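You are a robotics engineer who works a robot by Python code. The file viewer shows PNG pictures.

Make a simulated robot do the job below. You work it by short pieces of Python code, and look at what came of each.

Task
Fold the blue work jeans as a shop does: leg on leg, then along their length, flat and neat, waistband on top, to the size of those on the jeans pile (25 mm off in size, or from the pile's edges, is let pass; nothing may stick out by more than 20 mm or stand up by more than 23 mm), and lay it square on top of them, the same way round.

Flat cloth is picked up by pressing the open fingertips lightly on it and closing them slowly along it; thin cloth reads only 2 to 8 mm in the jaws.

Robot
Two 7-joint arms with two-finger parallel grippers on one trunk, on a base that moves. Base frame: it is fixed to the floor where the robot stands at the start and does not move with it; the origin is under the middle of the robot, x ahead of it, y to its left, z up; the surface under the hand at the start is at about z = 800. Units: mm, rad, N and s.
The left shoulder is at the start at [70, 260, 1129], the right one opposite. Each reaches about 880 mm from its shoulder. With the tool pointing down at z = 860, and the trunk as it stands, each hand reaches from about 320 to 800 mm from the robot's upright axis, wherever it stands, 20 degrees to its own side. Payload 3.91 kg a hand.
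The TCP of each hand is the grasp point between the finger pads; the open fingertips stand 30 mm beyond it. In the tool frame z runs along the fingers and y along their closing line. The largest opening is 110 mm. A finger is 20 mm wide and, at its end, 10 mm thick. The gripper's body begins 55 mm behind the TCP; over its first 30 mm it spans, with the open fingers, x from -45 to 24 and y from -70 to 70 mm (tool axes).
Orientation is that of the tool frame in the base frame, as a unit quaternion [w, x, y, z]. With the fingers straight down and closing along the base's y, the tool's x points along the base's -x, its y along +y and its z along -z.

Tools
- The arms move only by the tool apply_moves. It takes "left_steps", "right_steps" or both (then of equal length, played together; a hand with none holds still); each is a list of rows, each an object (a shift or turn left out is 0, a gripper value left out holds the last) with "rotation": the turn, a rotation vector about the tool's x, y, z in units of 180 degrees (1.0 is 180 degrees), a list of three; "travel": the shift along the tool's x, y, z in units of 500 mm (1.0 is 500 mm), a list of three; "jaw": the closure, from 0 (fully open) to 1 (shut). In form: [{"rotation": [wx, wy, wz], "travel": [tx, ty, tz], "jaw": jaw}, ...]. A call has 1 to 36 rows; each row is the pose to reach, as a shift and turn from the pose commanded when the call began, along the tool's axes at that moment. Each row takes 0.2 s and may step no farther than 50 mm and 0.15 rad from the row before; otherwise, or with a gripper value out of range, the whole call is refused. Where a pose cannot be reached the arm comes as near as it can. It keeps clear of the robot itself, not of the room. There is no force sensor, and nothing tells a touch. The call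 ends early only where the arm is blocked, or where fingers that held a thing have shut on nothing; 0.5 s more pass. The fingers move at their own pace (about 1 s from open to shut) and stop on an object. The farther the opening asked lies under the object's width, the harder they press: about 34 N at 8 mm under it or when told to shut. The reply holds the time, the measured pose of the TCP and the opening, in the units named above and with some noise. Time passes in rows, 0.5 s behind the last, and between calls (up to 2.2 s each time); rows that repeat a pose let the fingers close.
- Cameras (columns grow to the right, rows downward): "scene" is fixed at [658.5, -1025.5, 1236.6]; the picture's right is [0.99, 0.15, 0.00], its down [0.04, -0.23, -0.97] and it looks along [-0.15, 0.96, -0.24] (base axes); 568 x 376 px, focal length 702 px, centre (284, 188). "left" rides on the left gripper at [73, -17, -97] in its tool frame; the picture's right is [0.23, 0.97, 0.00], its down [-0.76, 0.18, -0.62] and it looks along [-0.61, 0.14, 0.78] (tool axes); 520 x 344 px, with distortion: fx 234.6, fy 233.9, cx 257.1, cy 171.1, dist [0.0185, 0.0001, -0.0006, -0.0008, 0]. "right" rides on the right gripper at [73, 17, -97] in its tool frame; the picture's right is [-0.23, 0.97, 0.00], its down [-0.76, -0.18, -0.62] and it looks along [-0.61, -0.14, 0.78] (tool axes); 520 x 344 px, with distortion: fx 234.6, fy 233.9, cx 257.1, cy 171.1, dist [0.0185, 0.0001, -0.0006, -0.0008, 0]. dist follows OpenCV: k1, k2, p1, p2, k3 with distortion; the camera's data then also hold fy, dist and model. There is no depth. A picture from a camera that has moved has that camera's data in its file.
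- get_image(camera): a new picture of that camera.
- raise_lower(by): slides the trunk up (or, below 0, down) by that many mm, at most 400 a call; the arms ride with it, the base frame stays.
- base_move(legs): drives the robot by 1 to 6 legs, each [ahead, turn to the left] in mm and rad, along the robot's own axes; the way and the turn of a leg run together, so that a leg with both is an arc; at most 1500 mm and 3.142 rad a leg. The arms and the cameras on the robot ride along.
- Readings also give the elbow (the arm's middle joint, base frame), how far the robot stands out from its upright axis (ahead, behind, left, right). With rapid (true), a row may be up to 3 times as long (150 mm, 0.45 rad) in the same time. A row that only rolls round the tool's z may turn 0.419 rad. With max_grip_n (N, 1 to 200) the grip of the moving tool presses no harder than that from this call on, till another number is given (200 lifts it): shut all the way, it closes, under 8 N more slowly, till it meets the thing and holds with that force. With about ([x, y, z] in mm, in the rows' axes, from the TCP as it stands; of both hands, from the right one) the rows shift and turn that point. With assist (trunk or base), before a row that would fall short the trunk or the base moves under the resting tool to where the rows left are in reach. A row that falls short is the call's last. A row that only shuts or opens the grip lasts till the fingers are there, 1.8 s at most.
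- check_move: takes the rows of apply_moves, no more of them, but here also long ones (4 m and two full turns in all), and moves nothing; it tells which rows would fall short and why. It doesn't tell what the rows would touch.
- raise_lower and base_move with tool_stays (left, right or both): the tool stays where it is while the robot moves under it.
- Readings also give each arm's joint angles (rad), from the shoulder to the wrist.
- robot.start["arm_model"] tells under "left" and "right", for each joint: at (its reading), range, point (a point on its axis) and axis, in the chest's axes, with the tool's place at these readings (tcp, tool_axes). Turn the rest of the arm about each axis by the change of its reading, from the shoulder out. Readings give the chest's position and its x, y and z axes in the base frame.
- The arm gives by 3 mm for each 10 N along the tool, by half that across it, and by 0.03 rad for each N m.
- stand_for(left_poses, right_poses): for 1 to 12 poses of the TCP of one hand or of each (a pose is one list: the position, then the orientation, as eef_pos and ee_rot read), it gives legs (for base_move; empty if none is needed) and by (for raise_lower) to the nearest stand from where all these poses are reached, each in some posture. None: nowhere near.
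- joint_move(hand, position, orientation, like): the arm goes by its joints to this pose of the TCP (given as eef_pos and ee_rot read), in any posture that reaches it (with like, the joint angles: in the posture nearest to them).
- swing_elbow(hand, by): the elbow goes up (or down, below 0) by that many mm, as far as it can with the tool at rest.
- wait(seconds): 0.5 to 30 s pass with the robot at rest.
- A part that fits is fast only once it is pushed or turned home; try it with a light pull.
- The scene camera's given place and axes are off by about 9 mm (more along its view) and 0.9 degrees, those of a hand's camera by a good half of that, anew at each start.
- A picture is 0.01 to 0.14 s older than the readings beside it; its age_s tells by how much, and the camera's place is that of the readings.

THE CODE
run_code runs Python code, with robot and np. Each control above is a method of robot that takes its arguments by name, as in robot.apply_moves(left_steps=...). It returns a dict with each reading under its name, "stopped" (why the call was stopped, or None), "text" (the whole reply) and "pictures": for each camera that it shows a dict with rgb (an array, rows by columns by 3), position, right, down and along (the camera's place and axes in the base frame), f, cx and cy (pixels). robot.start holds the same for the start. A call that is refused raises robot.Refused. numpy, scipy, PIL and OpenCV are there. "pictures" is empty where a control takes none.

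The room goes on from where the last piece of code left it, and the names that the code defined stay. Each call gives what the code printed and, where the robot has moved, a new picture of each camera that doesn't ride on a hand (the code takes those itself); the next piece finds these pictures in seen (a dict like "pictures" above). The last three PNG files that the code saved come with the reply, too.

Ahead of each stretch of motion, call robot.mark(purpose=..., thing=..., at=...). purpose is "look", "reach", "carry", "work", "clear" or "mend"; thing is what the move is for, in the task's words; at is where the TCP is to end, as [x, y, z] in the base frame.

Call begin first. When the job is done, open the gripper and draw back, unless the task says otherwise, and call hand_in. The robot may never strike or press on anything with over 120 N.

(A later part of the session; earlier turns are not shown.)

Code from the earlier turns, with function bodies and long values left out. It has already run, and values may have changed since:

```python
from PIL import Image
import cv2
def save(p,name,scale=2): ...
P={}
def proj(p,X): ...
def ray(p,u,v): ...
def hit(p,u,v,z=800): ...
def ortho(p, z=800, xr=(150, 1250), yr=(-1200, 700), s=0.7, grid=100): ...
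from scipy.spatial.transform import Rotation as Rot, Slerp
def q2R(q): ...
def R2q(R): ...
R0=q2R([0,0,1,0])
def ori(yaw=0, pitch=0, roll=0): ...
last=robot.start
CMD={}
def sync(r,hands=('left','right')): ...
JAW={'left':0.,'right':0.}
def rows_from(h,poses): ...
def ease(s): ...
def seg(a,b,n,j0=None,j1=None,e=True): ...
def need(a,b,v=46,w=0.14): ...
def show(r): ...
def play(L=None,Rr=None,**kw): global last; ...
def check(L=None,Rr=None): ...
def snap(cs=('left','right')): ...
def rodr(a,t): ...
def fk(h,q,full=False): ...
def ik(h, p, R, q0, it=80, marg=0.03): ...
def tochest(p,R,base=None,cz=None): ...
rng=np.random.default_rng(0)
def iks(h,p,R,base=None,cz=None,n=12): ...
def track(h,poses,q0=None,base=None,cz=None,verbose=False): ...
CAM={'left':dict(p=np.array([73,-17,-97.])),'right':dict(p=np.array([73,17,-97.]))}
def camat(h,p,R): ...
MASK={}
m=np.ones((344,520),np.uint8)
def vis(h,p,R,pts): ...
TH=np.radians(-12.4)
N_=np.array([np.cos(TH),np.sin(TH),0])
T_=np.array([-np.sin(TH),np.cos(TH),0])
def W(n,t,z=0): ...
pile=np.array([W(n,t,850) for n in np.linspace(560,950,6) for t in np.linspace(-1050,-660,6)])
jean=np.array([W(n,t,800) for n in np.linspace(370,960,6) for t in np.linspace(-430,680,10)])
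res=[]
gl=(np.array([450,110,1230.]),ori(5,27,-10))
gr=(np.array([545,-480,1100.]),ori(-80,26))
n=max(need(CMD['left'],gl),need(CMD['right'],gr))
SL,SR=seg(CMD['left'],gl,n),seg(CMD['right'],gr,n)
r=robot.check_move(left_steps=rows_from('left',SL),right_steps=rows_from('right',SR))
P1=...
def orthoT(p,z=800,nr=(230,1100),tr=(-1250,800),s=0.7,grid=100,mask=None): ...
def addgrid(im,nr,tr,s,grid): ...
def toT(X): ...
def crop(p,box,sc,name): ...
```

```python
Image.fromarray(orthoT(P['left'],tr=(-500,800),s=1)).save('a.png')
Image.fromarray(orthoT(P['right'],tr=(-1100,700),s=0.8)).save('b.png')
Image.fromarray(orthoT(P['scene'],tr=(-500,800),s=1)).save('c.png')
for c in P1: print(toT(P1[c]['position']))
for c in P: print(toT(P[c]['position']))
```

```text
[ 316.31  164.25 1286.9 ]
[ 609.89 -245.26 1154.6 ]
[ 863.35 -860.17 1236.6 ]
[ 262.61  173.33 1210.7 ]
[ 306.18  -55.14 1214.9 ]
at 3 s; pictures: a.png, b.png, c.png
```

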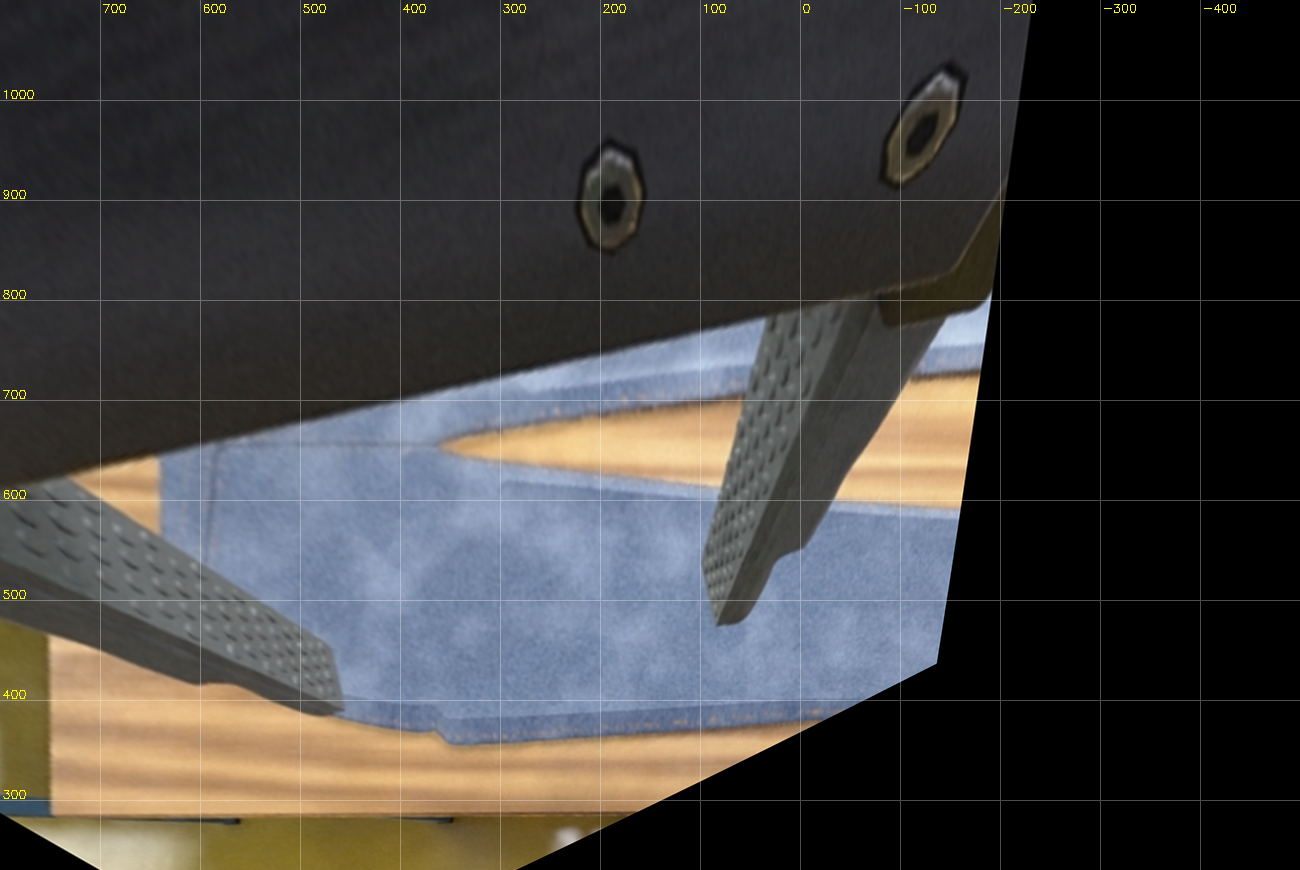

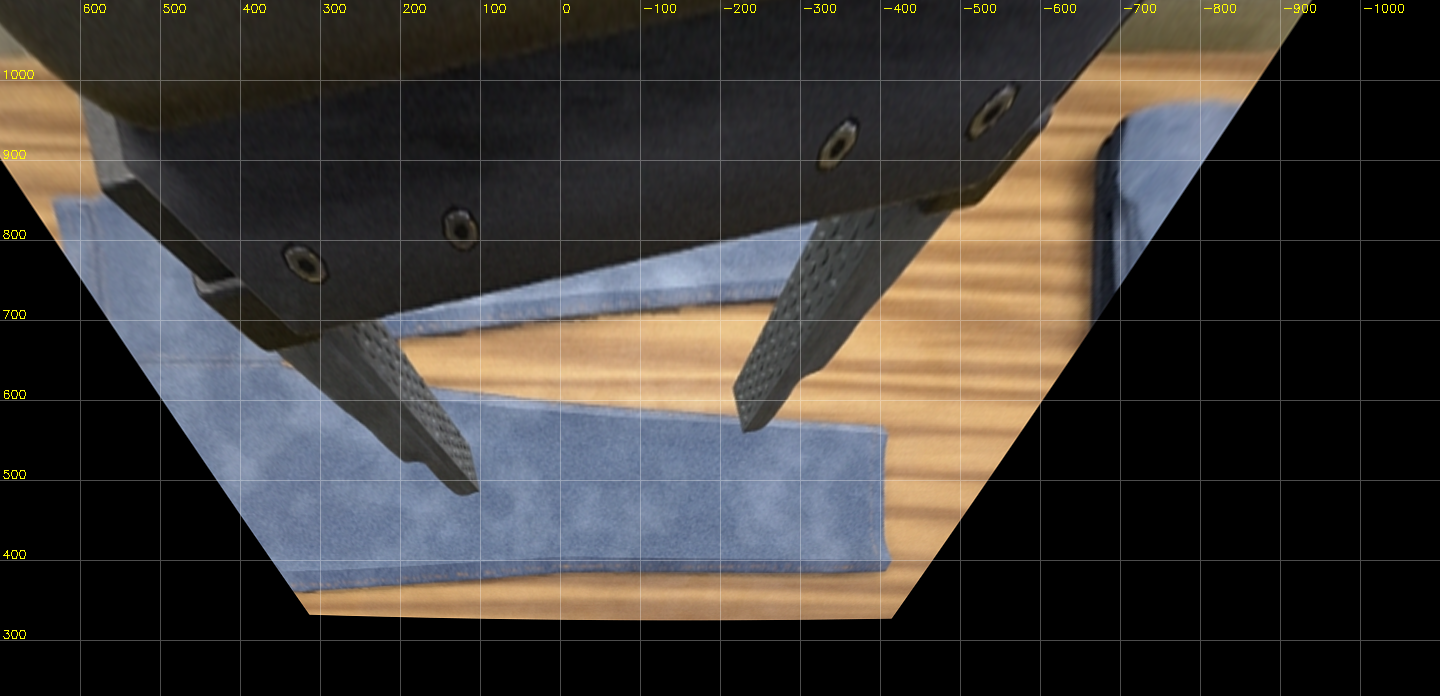

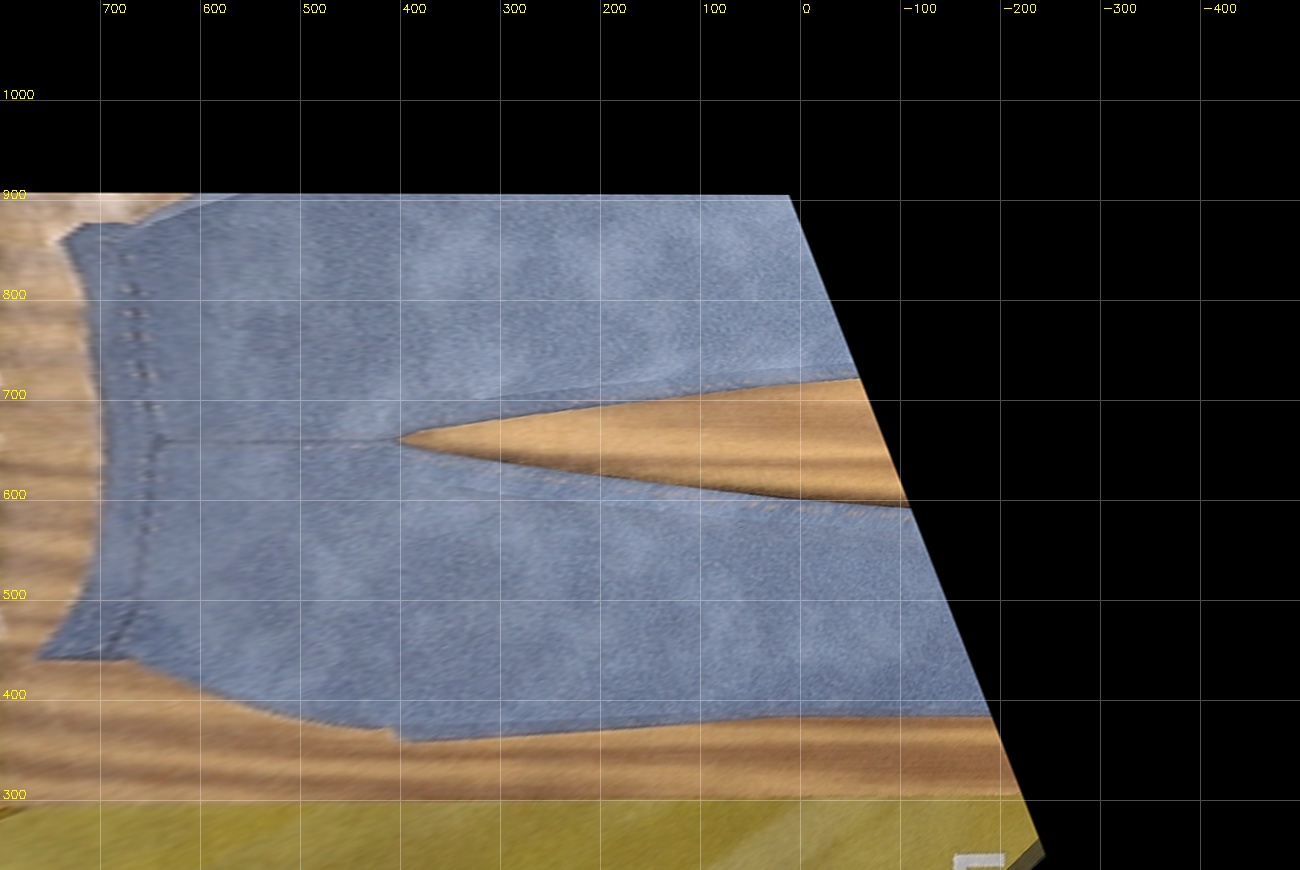

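```python
YT=np.degrees(TH)
def pose7(p,R): return list(map(float,p))+R2q(R)
for pitch,nn in ((0,900),(20,900),(35,900),(50,900),(0,1000)):
    L=[pose7(W(nn-40,560,830),ori(YT,pitch)),pose7(W(450,560,830),ori(YT,pitch))]
    Rr=[pose7(W(nn,-360,830),ori(YT,pitch)),pose7(W(410,-360,830),ori(YT,pitch))]
    try:
        r=robot.stand_for(left_poses=L[:1],right_poses=Rr[:1]); print(pitch,nn,r['text'])
    except Exception as e: print(e)
print(last['stands out'])
```

```text
0 900 legs: [[0.0, -0.244], [309.2, 0.0], [0.0, -0.017]]
by: -100.0
20 900 legs: [[300.0, 0.0]]
by: 0.0
35 900 legs: [[300.0, 0.0]]
by: 0.0
50 900 legs: [[0.0, 0.321], [237.2, 0.0], [0.0, -0.321]]
by: 0.0
0 1000 legs: [[0.0, -0.244], [309.2, 0.0], [0.0, -0.017]]
by: -100.0
[620.0, 280.0, 440.0, 520.0]
at 3 s; pictures: scene
```

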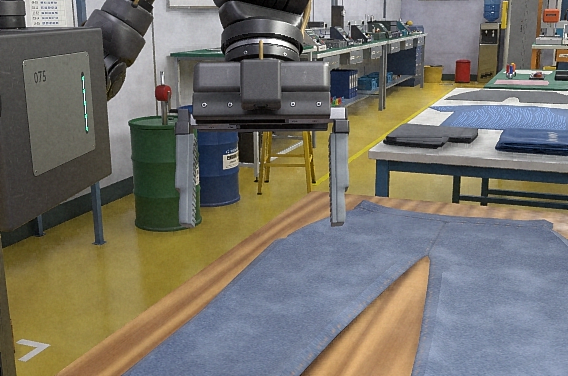

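```python
S1=snap(('scene',))['scene']
crop(S1,(350,110,568,230),6,'a.png')
crop(S1,(0,0,200,376),3,'b.png')
crop(P['left'],(330,30,520,290),5,'c.png')
for t in (1328,2000,2500,2900):
    for z in (0,150,750): print(t,z,proj(S1,W(340,t,z))[0],proj(P['left'],W(340,t,z))[0])
```

```text
1328 0 [371.14 379.42] [439.92 114.84]
1328 150 [372.42 340.06] [458.4  127.82]
1328 750 [377.95 170.31] [598.   223.99]
2000 0 [409.57 307.39] [516.51 157.62]
2000 150 [411.05 275.08] [539.82 172.74]
2000 750 [417.33 137.86] [703.17 276.68]
2500 0 [429.55 269.95] [563.68 183.6 ]
2500 150 [431.04 241.46] [589.23 199.63]
2500 750 [437.32 121.38] [760.65 305.18]
2900 0 [442.18 246.29] [596.84 201.71]
2900 150 [443.65 220.25] [623.64 218.2 ]
2900 750 [449.8 111.1] [798.16 323.68]
at 3 s; pictures: a.png, b.png, c.png
```

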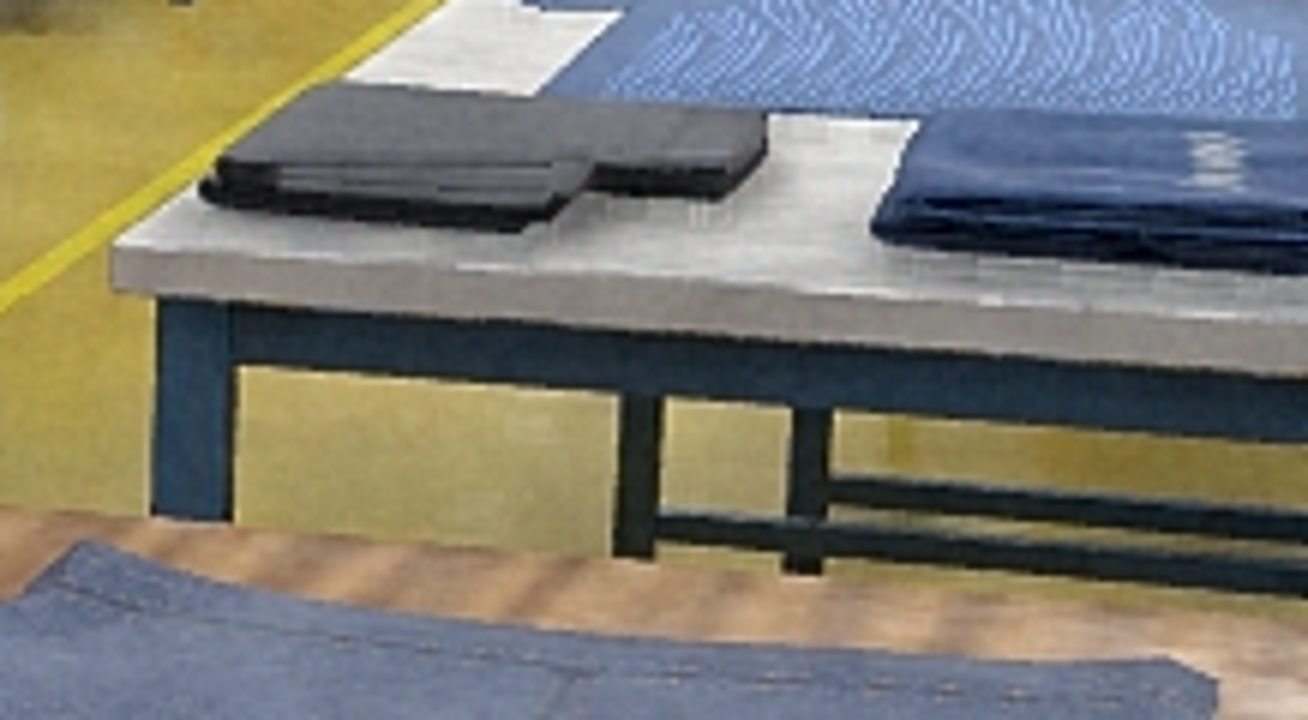

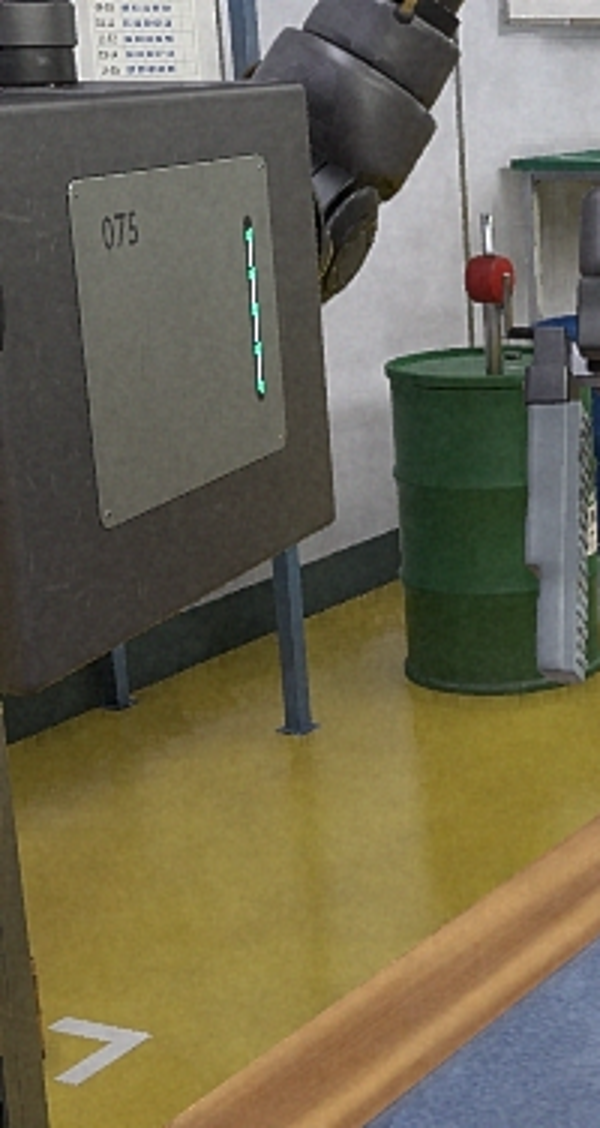

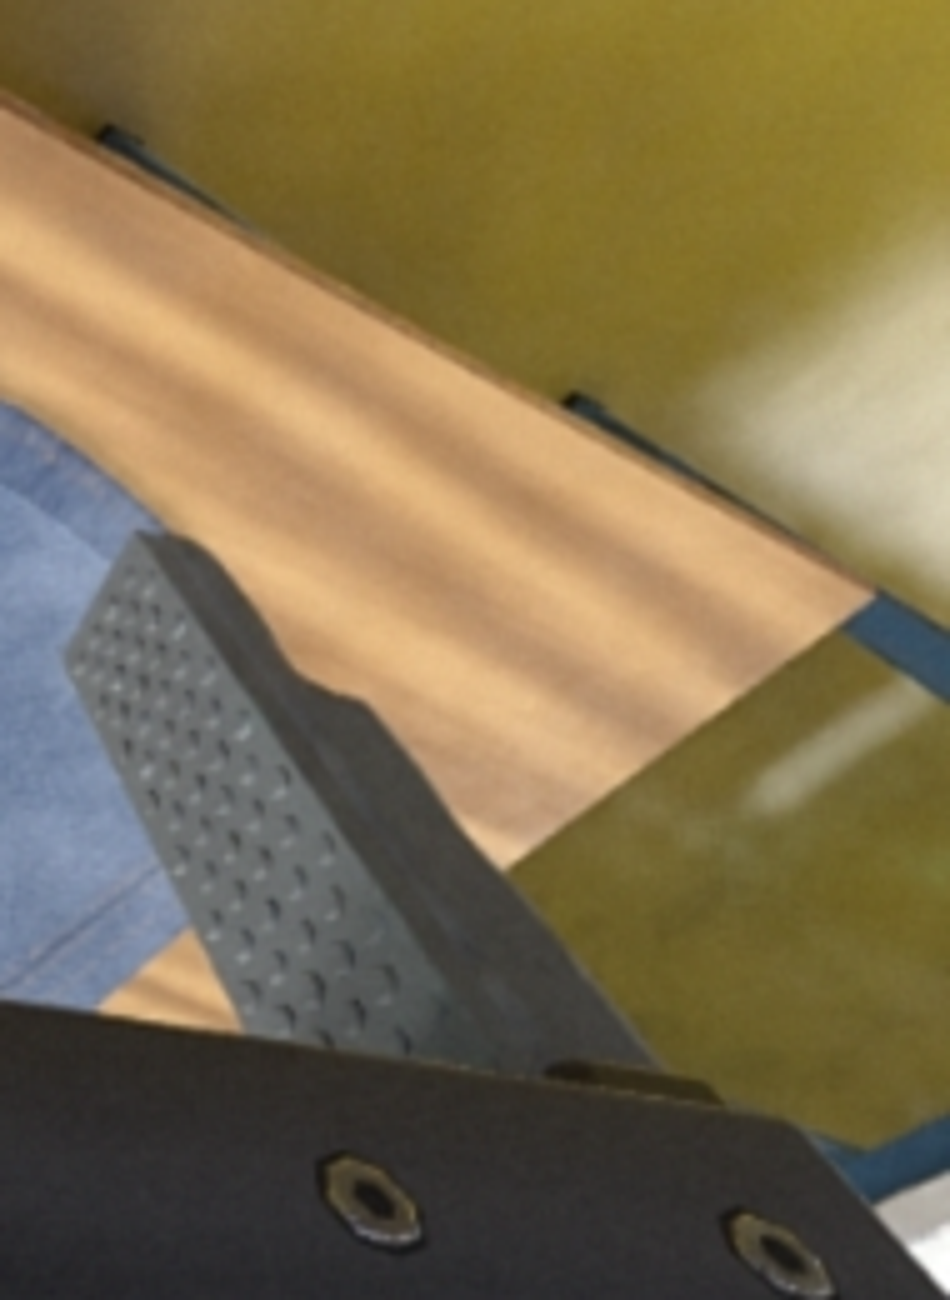

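```python
def RT(spin,ln=0,lt=0):
    # spin about tool axis (deg, table frame), lean of fingers toward +n (ln) and +t (lt)
    return Rot.from_euler('z',YT,degrees=True)*Rot.from_rotvec(np.radians([lt,-ln,0]))*Rot.from_euler('z',spin,degrees=True)*R0
def TP(n,t,z,spin,ln=0,lt=0,j=None):
    R=RT(spin,ln,lt); return (W(n,t,z)-R.apply([0,0,30.]),R,j)   # n,t,z = fingertip centre
from scipy.interpolate import PchipInterpolator, CubicSpline
def spline(keys,n,times=None,e=True,kind='p'):
    K=np.array(keys,float); ts=np.linspace(0,1,len(K)) if times is None else np.array(times,float)/times[-1]
    f=(PchipInterpolator(ts,K) if kind=='p' else CubicSpline(ts,K,bc_type='natural')) if len(K)>2 else (lambda s:K[0]+(K[1]-K[0])*s)
    return [f(ease(i/n) if e else i/n) for i in range(1,n+1)]
def mk(K): return [TP(*k[:6],j=(float(np.clip(k[6],0,1)) if len(k)>6 else None)) for k in K]
def steps(h,S):
    pp=[CMD[h]]+S
    return max(np.linalg.norm(a[0]-b[0]) for a,b in zip(pp,pp[1:])),max((a[1].inv()*b[1]).magnitude() for a,b in zip(pp,pp[1:]))
for bn,bt in ((134,15),(140,60)):
  b=W(bn,bt); base=[b[0],b[1],TH]
  for cz in (1129,1060):
    for ln in (10,18,25):
        qL=np.array([2.0,0.6,-2.3,1.0,-1.0,0.3,-0.5]); qR=np.array([2.0,0.6,-2.3,1.0,-1.0,0.3,-0.5])
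        KL=[(828,600,802,180,ln,0),(770,575,915,160,ln,0),(652,575,960,125,15,0),(535,575,915,95,15,0),(479,575,820,70,20,0)]
        KR=[(897,-378,802,-180,ln,0),(800,-355,940,-160,ln,0),(680,-355,962,-125,15,0),(510,-355,905,-95,15,0),(407,-355,820,-70,20,0)]
        a=track('left',mk(KL[:1]),qL,base,cz); c=track('right',mk(KR[:1]),qR,base,cz)
        a2=track('left',mk(spline(KL,12)),a[0],base,cz); c2=track('right',mk(spline(KR,12)),c[0],base,cz)
        print(bn,bt,cz,ln,'L',a[0],round(a[1]),a2[0],round(a2[1]),'R',c[0],round(c[1]),c2[0],round(c2[1]))
```

```text
134 15 1129 10 L [ 1.49  0.45 -2.54  0.12 -0.89  0.98 -1.39] 22 [-0.67  2.43 -0.84  2.19  0.42 -0.15 -2.97] 26 R [ 1.61  0.24 -2.54  0.44 -0.8   0.78 -0.96] 24 [ 2.13  1.46 -2.54  2.48 -1.   -0.43 -2.66] 117
134 15 1129 18 L [ 1.7   0.68 -2.51  0.71 -0.63  0.59 -1.15] 0 [-0.67  2.43 -0.84  2.19  0.42 -0.15 -2.97] 26 R [ 1.68  0.36 -2.42  0.72 -0.73  0.48 -0.9 ] 0 [ 2.13  1.46 -2.54  2.48 -1.   -0.43 -2.66] 117
134 15 1129 25 L [ 1.75  0.79 -2.45  0.93 -0.54  0.38 -1.13] 0 [-0.67  2.43 -0.84  2.19  0.42 -0.15 -2.97] 26 R [ 1.72  0.48 -2.36  0.96 -0.64  0.23 -0.86] 0 [ 2.13  1.46 -2.54  2.48 -1.   -0.43 -2.66] 117
134 15 1060 10 L [ 1.63  0.46 -2.54  0.18 -1.06  0.97 -1.51] 26 [-0.08  2.3  -0.75  2.24 -0.21  0.   -2.97] 70 R [ 1.74  0.25 -2.54  0.51 -0.9   0.81 -1.  ] 24 [ 2.58  1.43 -2.54  2.48 -1.28 -0.   -2.51] 149
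134 15 1060 18 L [ 1.85  0.68 -2.54  0.76 -0.75  0.63 -1.2 ] 0 [-0.08  2.3  -0.75  2.24 -0.21  0.   -2.97] 70 R [ 1.81  0.37 -2.43  0.78 -0.82  0.52 -0.92] 0 [ 2.58  1.43 -2.54  2.48 -1.28 -0.   -2.51] 149
134 15 1060 25 L [ 1.91  0.8  -2.47  0.98 -0.66  0.42 -1.16] 0 [-0.08  2.3  -0.75  2.24 -0.21  0.   -2.97] 70 R [ 1.85  0.49 -2.36  1.02 -0.74  0.28 -0.86] 0 [ 2.58  1.43 -2.54  2.48 -1.28 -0.   -2.51] 149
140 60 1129 10 L [ 1.69  0.55 -2.54  0.65 -0.79  0.69 -1.15] 0 [ 1.59  1.73 -1.72  2.33 -1.18 -0.28 -2.95] 14 R [ 1.64  0.33 -2.54  0.53 -0.75  0.74 -0.97] 27 [-0.44  2.13 -0.6   2.48 -0.11 -0.43 -2.97] 80
140 60 1129 18 L [ 1.77  0.7  -2.46  0.95 -0.67  0.42 -1.08] 0 [ 1.59  1.73 -1.72  2.33 -1.18 -0.28 -2.95] 14 R [ 1.67  0.42 -2.45  0.68 -0.7   0.53 -0.96] 0 [-0.44  2.13 -0.6   2.48 -0.11 -0.43 -2.97] 80
140 60 1129 25 L [ 1.79  0.81 -2.42  1.12 -0.58  0.24 -1.07] 0 [ 1.59  1.73 -1.72  2.33 -1.18 -0.28 -2.95] 14 R [ 1.71  0.54 -2.38  0.93 -0.61  0.28 -0.92] 0 [-0.44  2.13 -0.6   2.48 -0.11 -0.43 -2.97] 80
140 60 1060 10 L [ 1.81  0.55 -2.54  0.66 -0.94  0.73 -1.24] 0 [ 2.65  1.56 -2.54  2.35 -1.44 -0.15 -2.71] 55 R [ 1.74  0.32 -2.54  0.51 -0.89  0.81 -1.06] 30 [ 2.67  1.56 -2.54  2.48 -1.44 -0.02 -2.58] 124
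140 60 1060 18 L [ 1.92  0.71 -2.48  0.99 -0.78  0.47 -1.11] 0 [ 2.65  1.56 -2.54  2.35 -1.44 -0.15 -2.71] 55 R [ 1.8   0.43 -2.46  0.73 -0.79  0.57 -0.99] 0 [ 2.67  1.56 -2.54  2.48 -1.44 -0.02 -2.58] 124
140 60 1060 25 L [ 1.95  0.82 -2.43  1.16 -0.7   0.28 -1.08] 0 [ 2.65  1.56 -2.54  2.35 -1.44 -0.15 -2.71] 55 R [ 1.85  0.55 -2.39  0.98 -0.71  0.33 -0.93] 0 [ 2.67  1.56 -2.54  2.48 -1.44 -0.02 -2.58] 124
at 3 s; pictures: none, as the robot has not moved
```

```python
for bn,bt in ((95,12),(115,14),(134,15)):
  b=W(bn,bt); base=[b[0],b[1],TH]
  for cz in (1129,1200,1270):
    out=[]
    for ln in (20,26,32,38):
        q0=np.array([1.8,0.6,-2.3,1.0,-0.7,0.3,-1.0])
        a=track('left',[TP(828,600,802,180,ln)],q0,base,cz); c=track('right',[TP(897,-378,802,-180,ln)],q0,base,cz)
        if a[1]<1 and c[1]<1 and min(a[0][3],c[0][3])>0.6: break
    for le,se in ((0,90),(0,70),(12,90),(12,70),(25,90)):
        KL=[(828,600,802,180,ln,0),(770,575,915,160,ln,0),(652,575,960,135,15,0),(535,575,915,se+20,le,0),(479,575,820,se,le,0)]
        KR=[(897,-378,802,-180,ln,0),(800,-355,940,-160,ln,0),(680,-355,962,-135,15,0),(510,-355,905,-se-20,le,0),(407,-355,820,-se,le,0)]
        a2=track('left',mk(spline(KL,12)),a[0],base,cz); c2=track('right',mk(spline(KR,12)),c[0],base,cz)
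        out.append((le,se,round(a2[1]),round(c2[1])))
    print(bn,cz,ln,out)
```

```text
95 1129 32 [(0, 90, 0, 18), (0, 70, 14, 18), (12, 90, 0, 62), (12, 70, 23, 62), (25, 90, 0, 96)]
95 1200 32 [(0, 90, 0, 0), (0, 70, 19, 0), (12, 90, 0, 19), (12, 70, 37, 19), (25, 90, 0, 44)]
95 1270 38 [(0, 90, 0, 0), (0, 70, 22, 0), (12, 90, 0, 0), (12, 70, 45, 0), (25, 90, 6, 0)]
115 1129 26 [(0, 90, 0, 38), (0, 70, 12, 38), (12, 90, 9, 80), (12, 70, 10, 80), (25, 90, 0, 111)]
115 1200 26 [(0, 90, 0, 0), (0, 70, 18, 0), (12, 90, 0, 35), (12, 70, 38, 35), (25, 90, 0, 59)]
115 1270 38 [(0, 90, 0, 0), (0, 70, 23, 0), (12, 90, 0, 0), (12, 70, 50, 0), (25, 90, 16, 1)]
134 1129 20 [(0, 90, 13, 56), (0, 70, 13, 56), (12, 90, 27, 97), (12, 70, 27, 97), (25, 90, 0, 127)]
134 1200 20 [(0, 90, 0, 16), (0, 70, 19, 16), (12, 90, 0, 51), (12, 70, 2, 51), (25, 90, 0, 73)]
134 1270 32 [(0, 90, 0, 0), (0, 70, 26, 0), (12, 90, 0, 0), (12, 70, 54, 0), (25, 90, 0, 12)]
at 3 s; pictures: none, as the robot has not moved
```

```python
robot.mark(purpose='reach',thing='far leg of the blue work jeans',at=W(897,-378,830).tolist())
last=robot.base_move(legs=[[125,-0.217]]); show(last); print(last['text'][:300])
if not last['stopped']:
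    last=robot.raise_lower(by=90); show(last)
sync(last)
P2=snap()
print(toT(list(last['robot x, y, heading'][:2])+[0]))
Image.fromarray(orthoT(P2['left'],tr=(-500,800),s=1)).save('a.png')
crop(P2['right'],(130,40,390,220),5,'b.png')
Image.fromarray(orthoT(P2['right'],tr=(-1300,-300),s=1)).save('c.png')
```

```text
t 5.2 stopped None base [128.8, -16.4, -0.222] chest z 1128.5
  left [591.1, -6.0, 1230.5] [0.227, 0.046, 0.968, -0.099] w 110.0 q [2.634, 0.377, -1.758, 1.991, -1.251, 0.492, -2.883] el [456.0, 292.0, 1443.0]
  right [553.5, -602.1, 1100.9] [0.155, 0.706, 0.672, -0.164] w 110.0 q [2.471, 0.529, -2.578, 1.557, -1.422, 0.36, -2.667] el [324.0, -506.0, 1375.0]
clock: 5.2
left_eef_pos: [591.1, -6.0, 1230.5]
left_ee_rot: [0.227, 0.046, 0.968, -0.099]
left_grip_width: 110.0
left_joint angles: [2.634, 0.377, -1.758, 1.991, -1.251, 0.492, -2.883]
left_elbow: [456.0, 292.0, 1443.0]
right_eef_pos: [553.5, -602.1, 1100.9]
right_ee_rot: [0.155, 0.706, 0.672, -0.16
t 6.9 stopped None base [128.8, -16.4, -0.222] chest z 1218.5
  left [592.1, -7.1, 1319.8] [0.226, 0.045, 0.968, -0.098] w 110.0 q [2.634, 0.377, -1.756, 1.993, -1.251, 0.49, -2.882] el [456.0, 293.0, 1533.0]
  right [554.7, -603.2, 1189.6] [0.154, 0.706, 0.672, -0.164] w 110.0 q [2.47, 0.531, -2.574, 1.555, -1.426, 0.36, -2.669] el [324.0, -506.0, 1464.0]
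[129.32  11.64   0.  ]
at 7 s; pictures: scene, a.png, b.png, c.png
```

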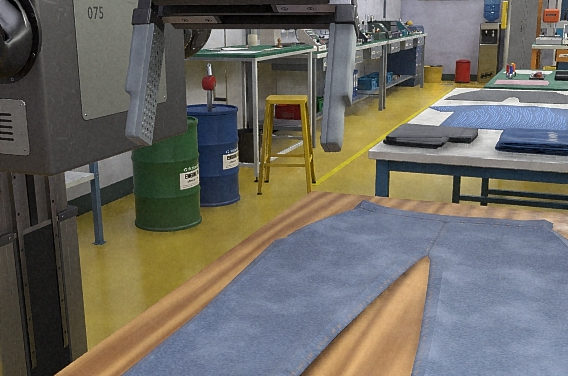

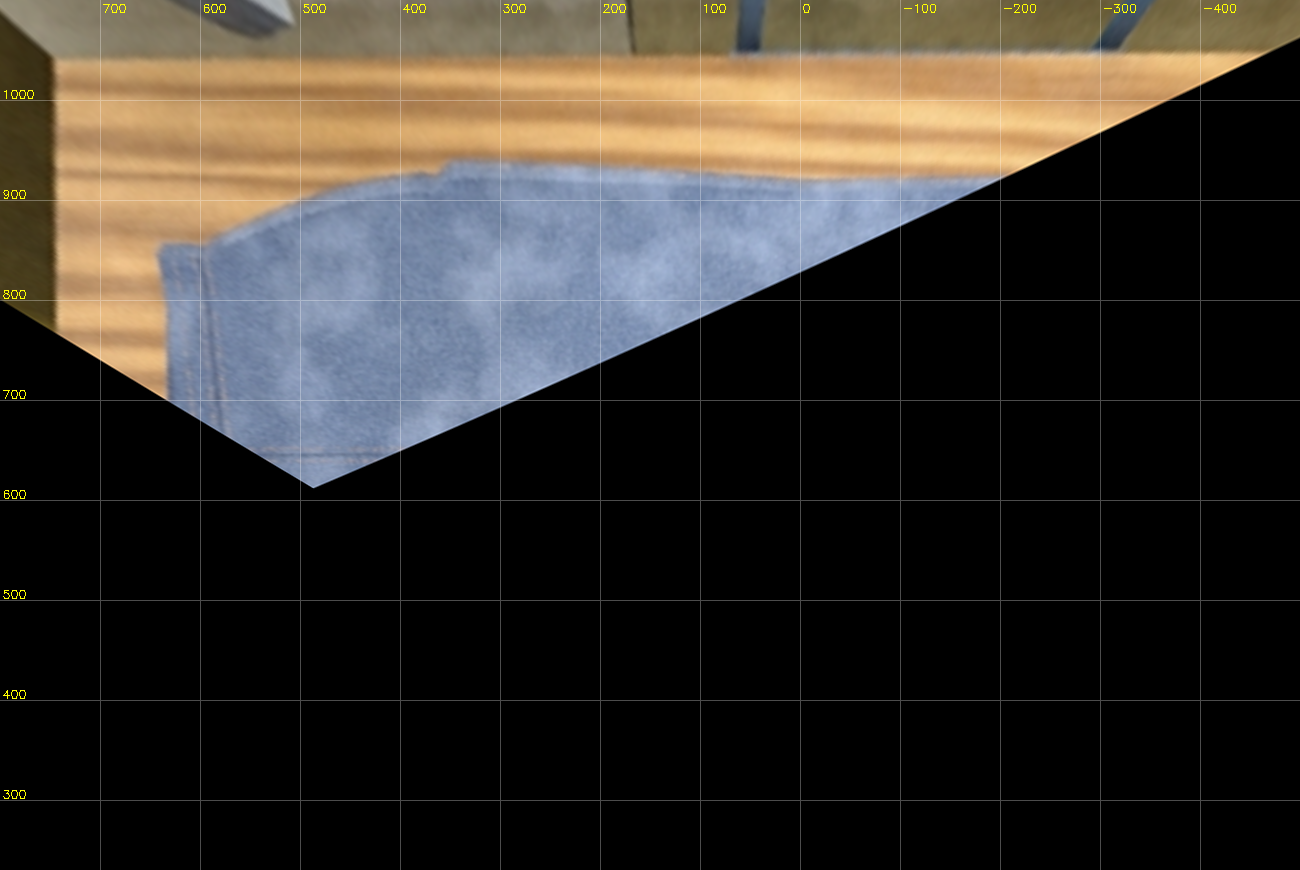

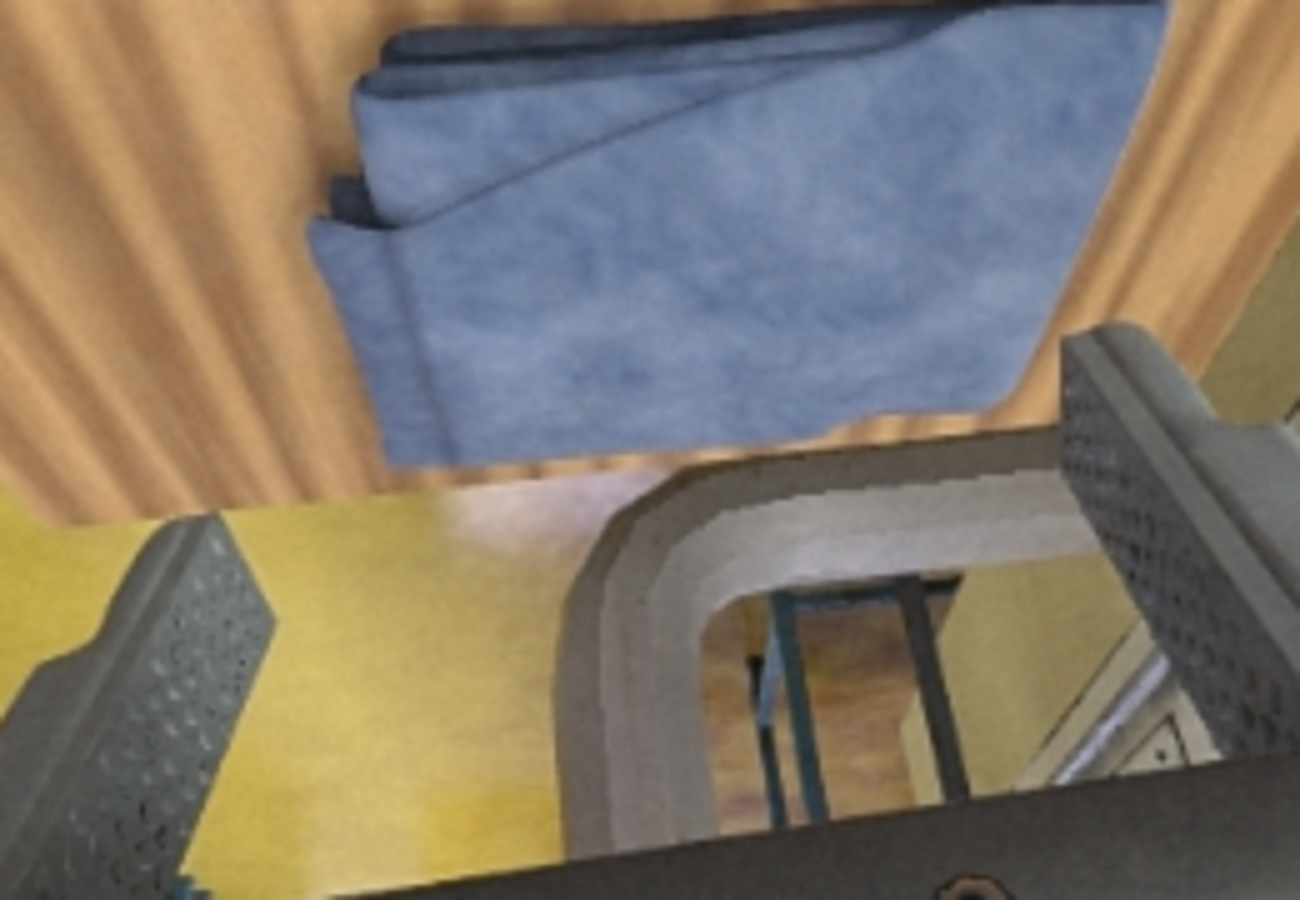

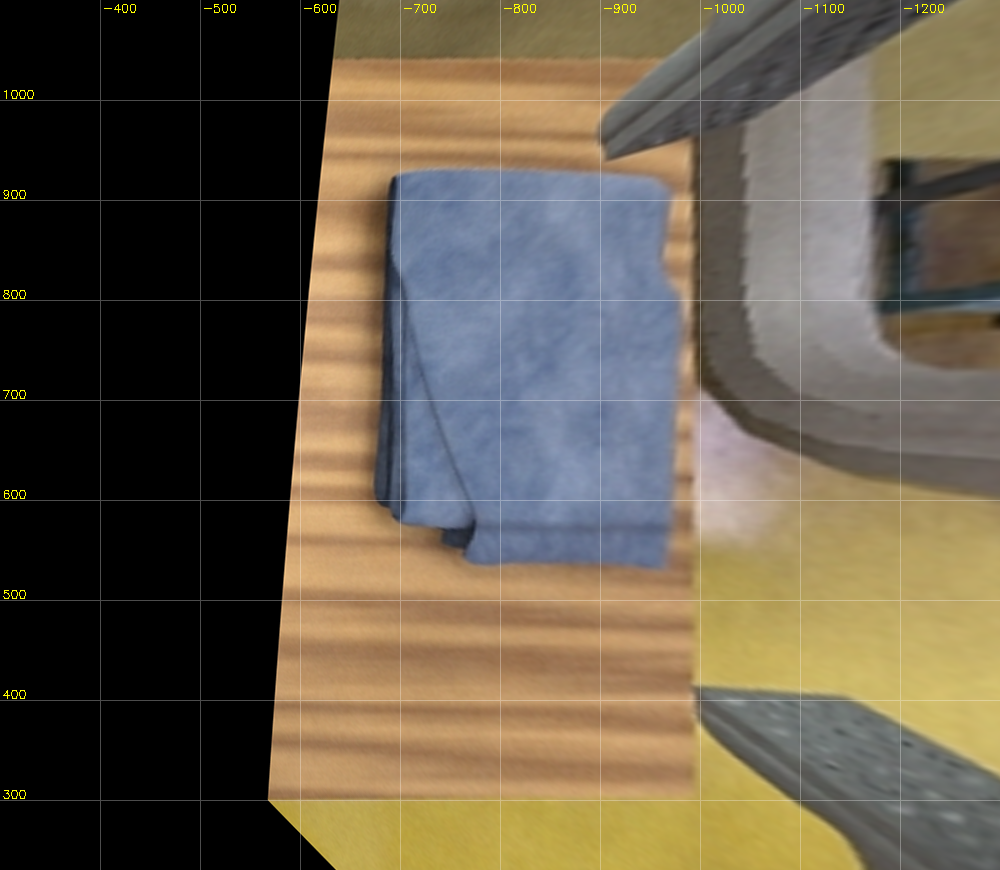

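```python
def band(im):
    g=im.astype(np.float32).mean(2); return cv2.GaussianBlur(g,(0,0),3)-cv2.GaussianBlur(g,(0,0),20)
for z in range(815,870,5):
    a=band(orthoT(P1['right'],z,(620,880),(-900,-760),1,0)); b=band(orthoT(P2['right'],z,(590,910),(-930,-730),1,0))
    m=cv2.matchTemplate(b,a,cv2.TM_CCOEFF_NORMED); i,j=np.unravel_index(m.argmax(),m.shape); print(z,round(float(m.max()),2),i-30,j-30)
ims=[orthoT(p['right'],835,(500,980),(-1010,-620),1.6,50) for p in (P1,P2)]
Image.fromarray(np.hstack(ims)).save('a.png')
print(toT(P2['right']['position']))
```

```text
815 0.89 9 -18
820 0.9 8 -15
825 0.9 7 -12
830 0.89 6 -8
835 0.89 4 -4
840 0.87 3 0
845 0.68 1 4
850 0.43 0 4
855 0.28 1 1
860 0.22 16 -5
865 0.2 21 -1
[ 669.69 -360.3  1244.5 ]
at 7 s; pictures: a.png
```

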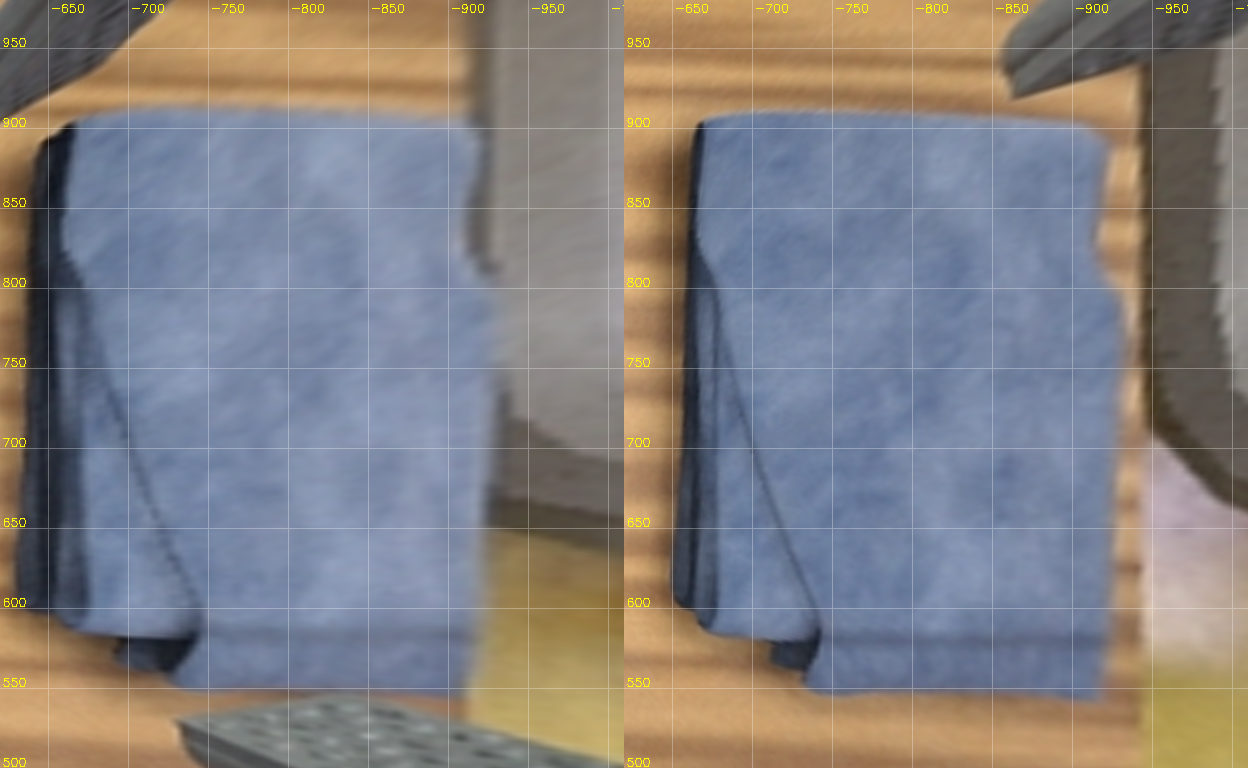

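```python
SPIN={'left':0,'right':-80}
def key(h,pose=None):
    p,R=CMD[h] if pose is None else pose
    tip=toT(p+R.apply([0,0,30.])); Rl=Rot.from_euler('z',-YT,degrees=True)*R*R0.inv()
    z=Rl.apply([0,0,1.]); ax=np.cross([0,0,1.],z); s=np.linalg.norm(ax); rv=ax/max(s,1e-9)*np.arctan2(s,z[2])
    sp=np.degrees((Rot.from_rotvec(rv).inv()*Rl).as_rotvec()[2]); sp+=360*round((SPIN[h]-sp)/360)
    return [tip[0],tip[1],tip[2],sp,-np.degrees(rv[1]),np.degrees(rv[0]),JAW[h]]
def meas(h): return np.array(key(h,(np.array(last[h+'_eef_pos']),q2R(last[h+'_ee_rot'])))[:6])
def jw(w): return 1-w/110
def plan(h,keys,n,times=None,e=True,kind='p'):
    k0=key(h); ks=[k0]
    for k in keys: ks.append(list(k)+ks[-1][len(k):])
    return spline(ks,n,times,e,kind)
def go(KL=None,KR=None,dry=False,force=False,**kw):
    SL=mk(KL) if KL is not None else None; SR=mk(KR) if KR is not None else None
    a={}
    for h,S in (('left',SL),('right',SR)):
        if S: a[h+'_steps']=rows_from(h,S); print(h,'max step',np.round(steps(h,S),3))
    r=robot.check_move(**a); ok='every row is in reach' in r['text']
    if not ok or dry: print(r['text'])
    if dry or not (ok or force): return ok
    for h,K in (('left',KL),('right',KR)):
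        if K is not None: SPIN[h]=K[-1][3]
    play(SL,SR,**kw)
    for h in ('left','right'): print('  ',h,'tip',meas(h),'cmd',np.array(key(h)))
    return True
print(key('left'),key('right'))
KL=plan('left',[(640,380,1130,95,22,0,jw(80)),(775,600,905,180,26,0,jw(54))],28)
KR=plan('right',[(740,-470,1020,-135,18,-10,jw(80)),(845,-378,905,-180,26,0,jw(54))],28)
go(KL,KR,dry=True)
```

```text
[np.float64(593.7307703318568), np.float64(116.8162805799776), np.float64(1293.4417869242563), np.float64(7.076745544602643), np.float64(27.713103579546946), np.float64(-6.7580569747466805), 0.0] [np.float64(673.387331992165), np.float64(-482.99474118497835), np.float64(1162.6348020051328), np.float64(-80.42679439194971), np.float64(4.149432161497171), np.float64(-25.66067703927813), 0.0]
left max step [29.77  0.14]
right max step [15.08  0.09]
every row is in reach
at 7 s; pictures: scene
```

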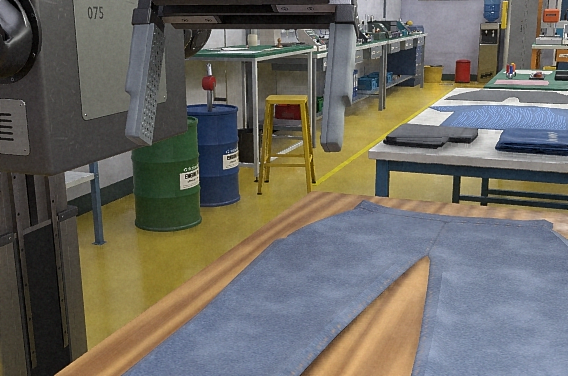

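```python
robot.mark(purpose='reach',thing='far leg of the blue work jeans, waist and hem corners',at=TP(897,-378,802,-180,26)[0].tolist())
go(KL,KR)
P3=snap()
for c in P3: save(P3[c],c+'.png')
a=orthoT(P3['left'],805,(550,1050),(300,800),1.3,50); b=orthoT(P3['right'],805,(550,1050),(-650,-150),1.3,50)
Image.fromarray(np.hstack([a,b])).save('a.png')
```

```text
left max step [29.77  0.14]
right max step [15.08  0.09]
t 13.0 stopped None base [128.8, -16.4, -0.222] chest z 1218.5
  left [872.5, 422.5, 932.6] [0.024, 0.968, -0.108, 0.225] w 55.1 q [1.728, 1.038, -2.082, 1.192, -0.794, 0.113, -1.328] el [533.0, 481.0, 1237.0]
  right [730.3, -547.4, 932.6] [0.025, 0.969, -0.105, 0.222] w 54.0 q [1.658, 0.686, -1.951, 1.241, -0.906, -0.079, -0.991] el [395.0, -564.0, 1234.0]
   left tip [774.65 599.99 905.67 179.67  26.16  -0.02] cmd [775.   600.   905.   180.    26.     0.     0.51]
   right tip [ 843.88 -377.86  905.59 -179.97   25.82   -0.09] cmd [ 845.   -378.    905.   -180.     26.     -0.      0.51]
at 13 s; pictures: scene, left.png, right.png, a.png
```

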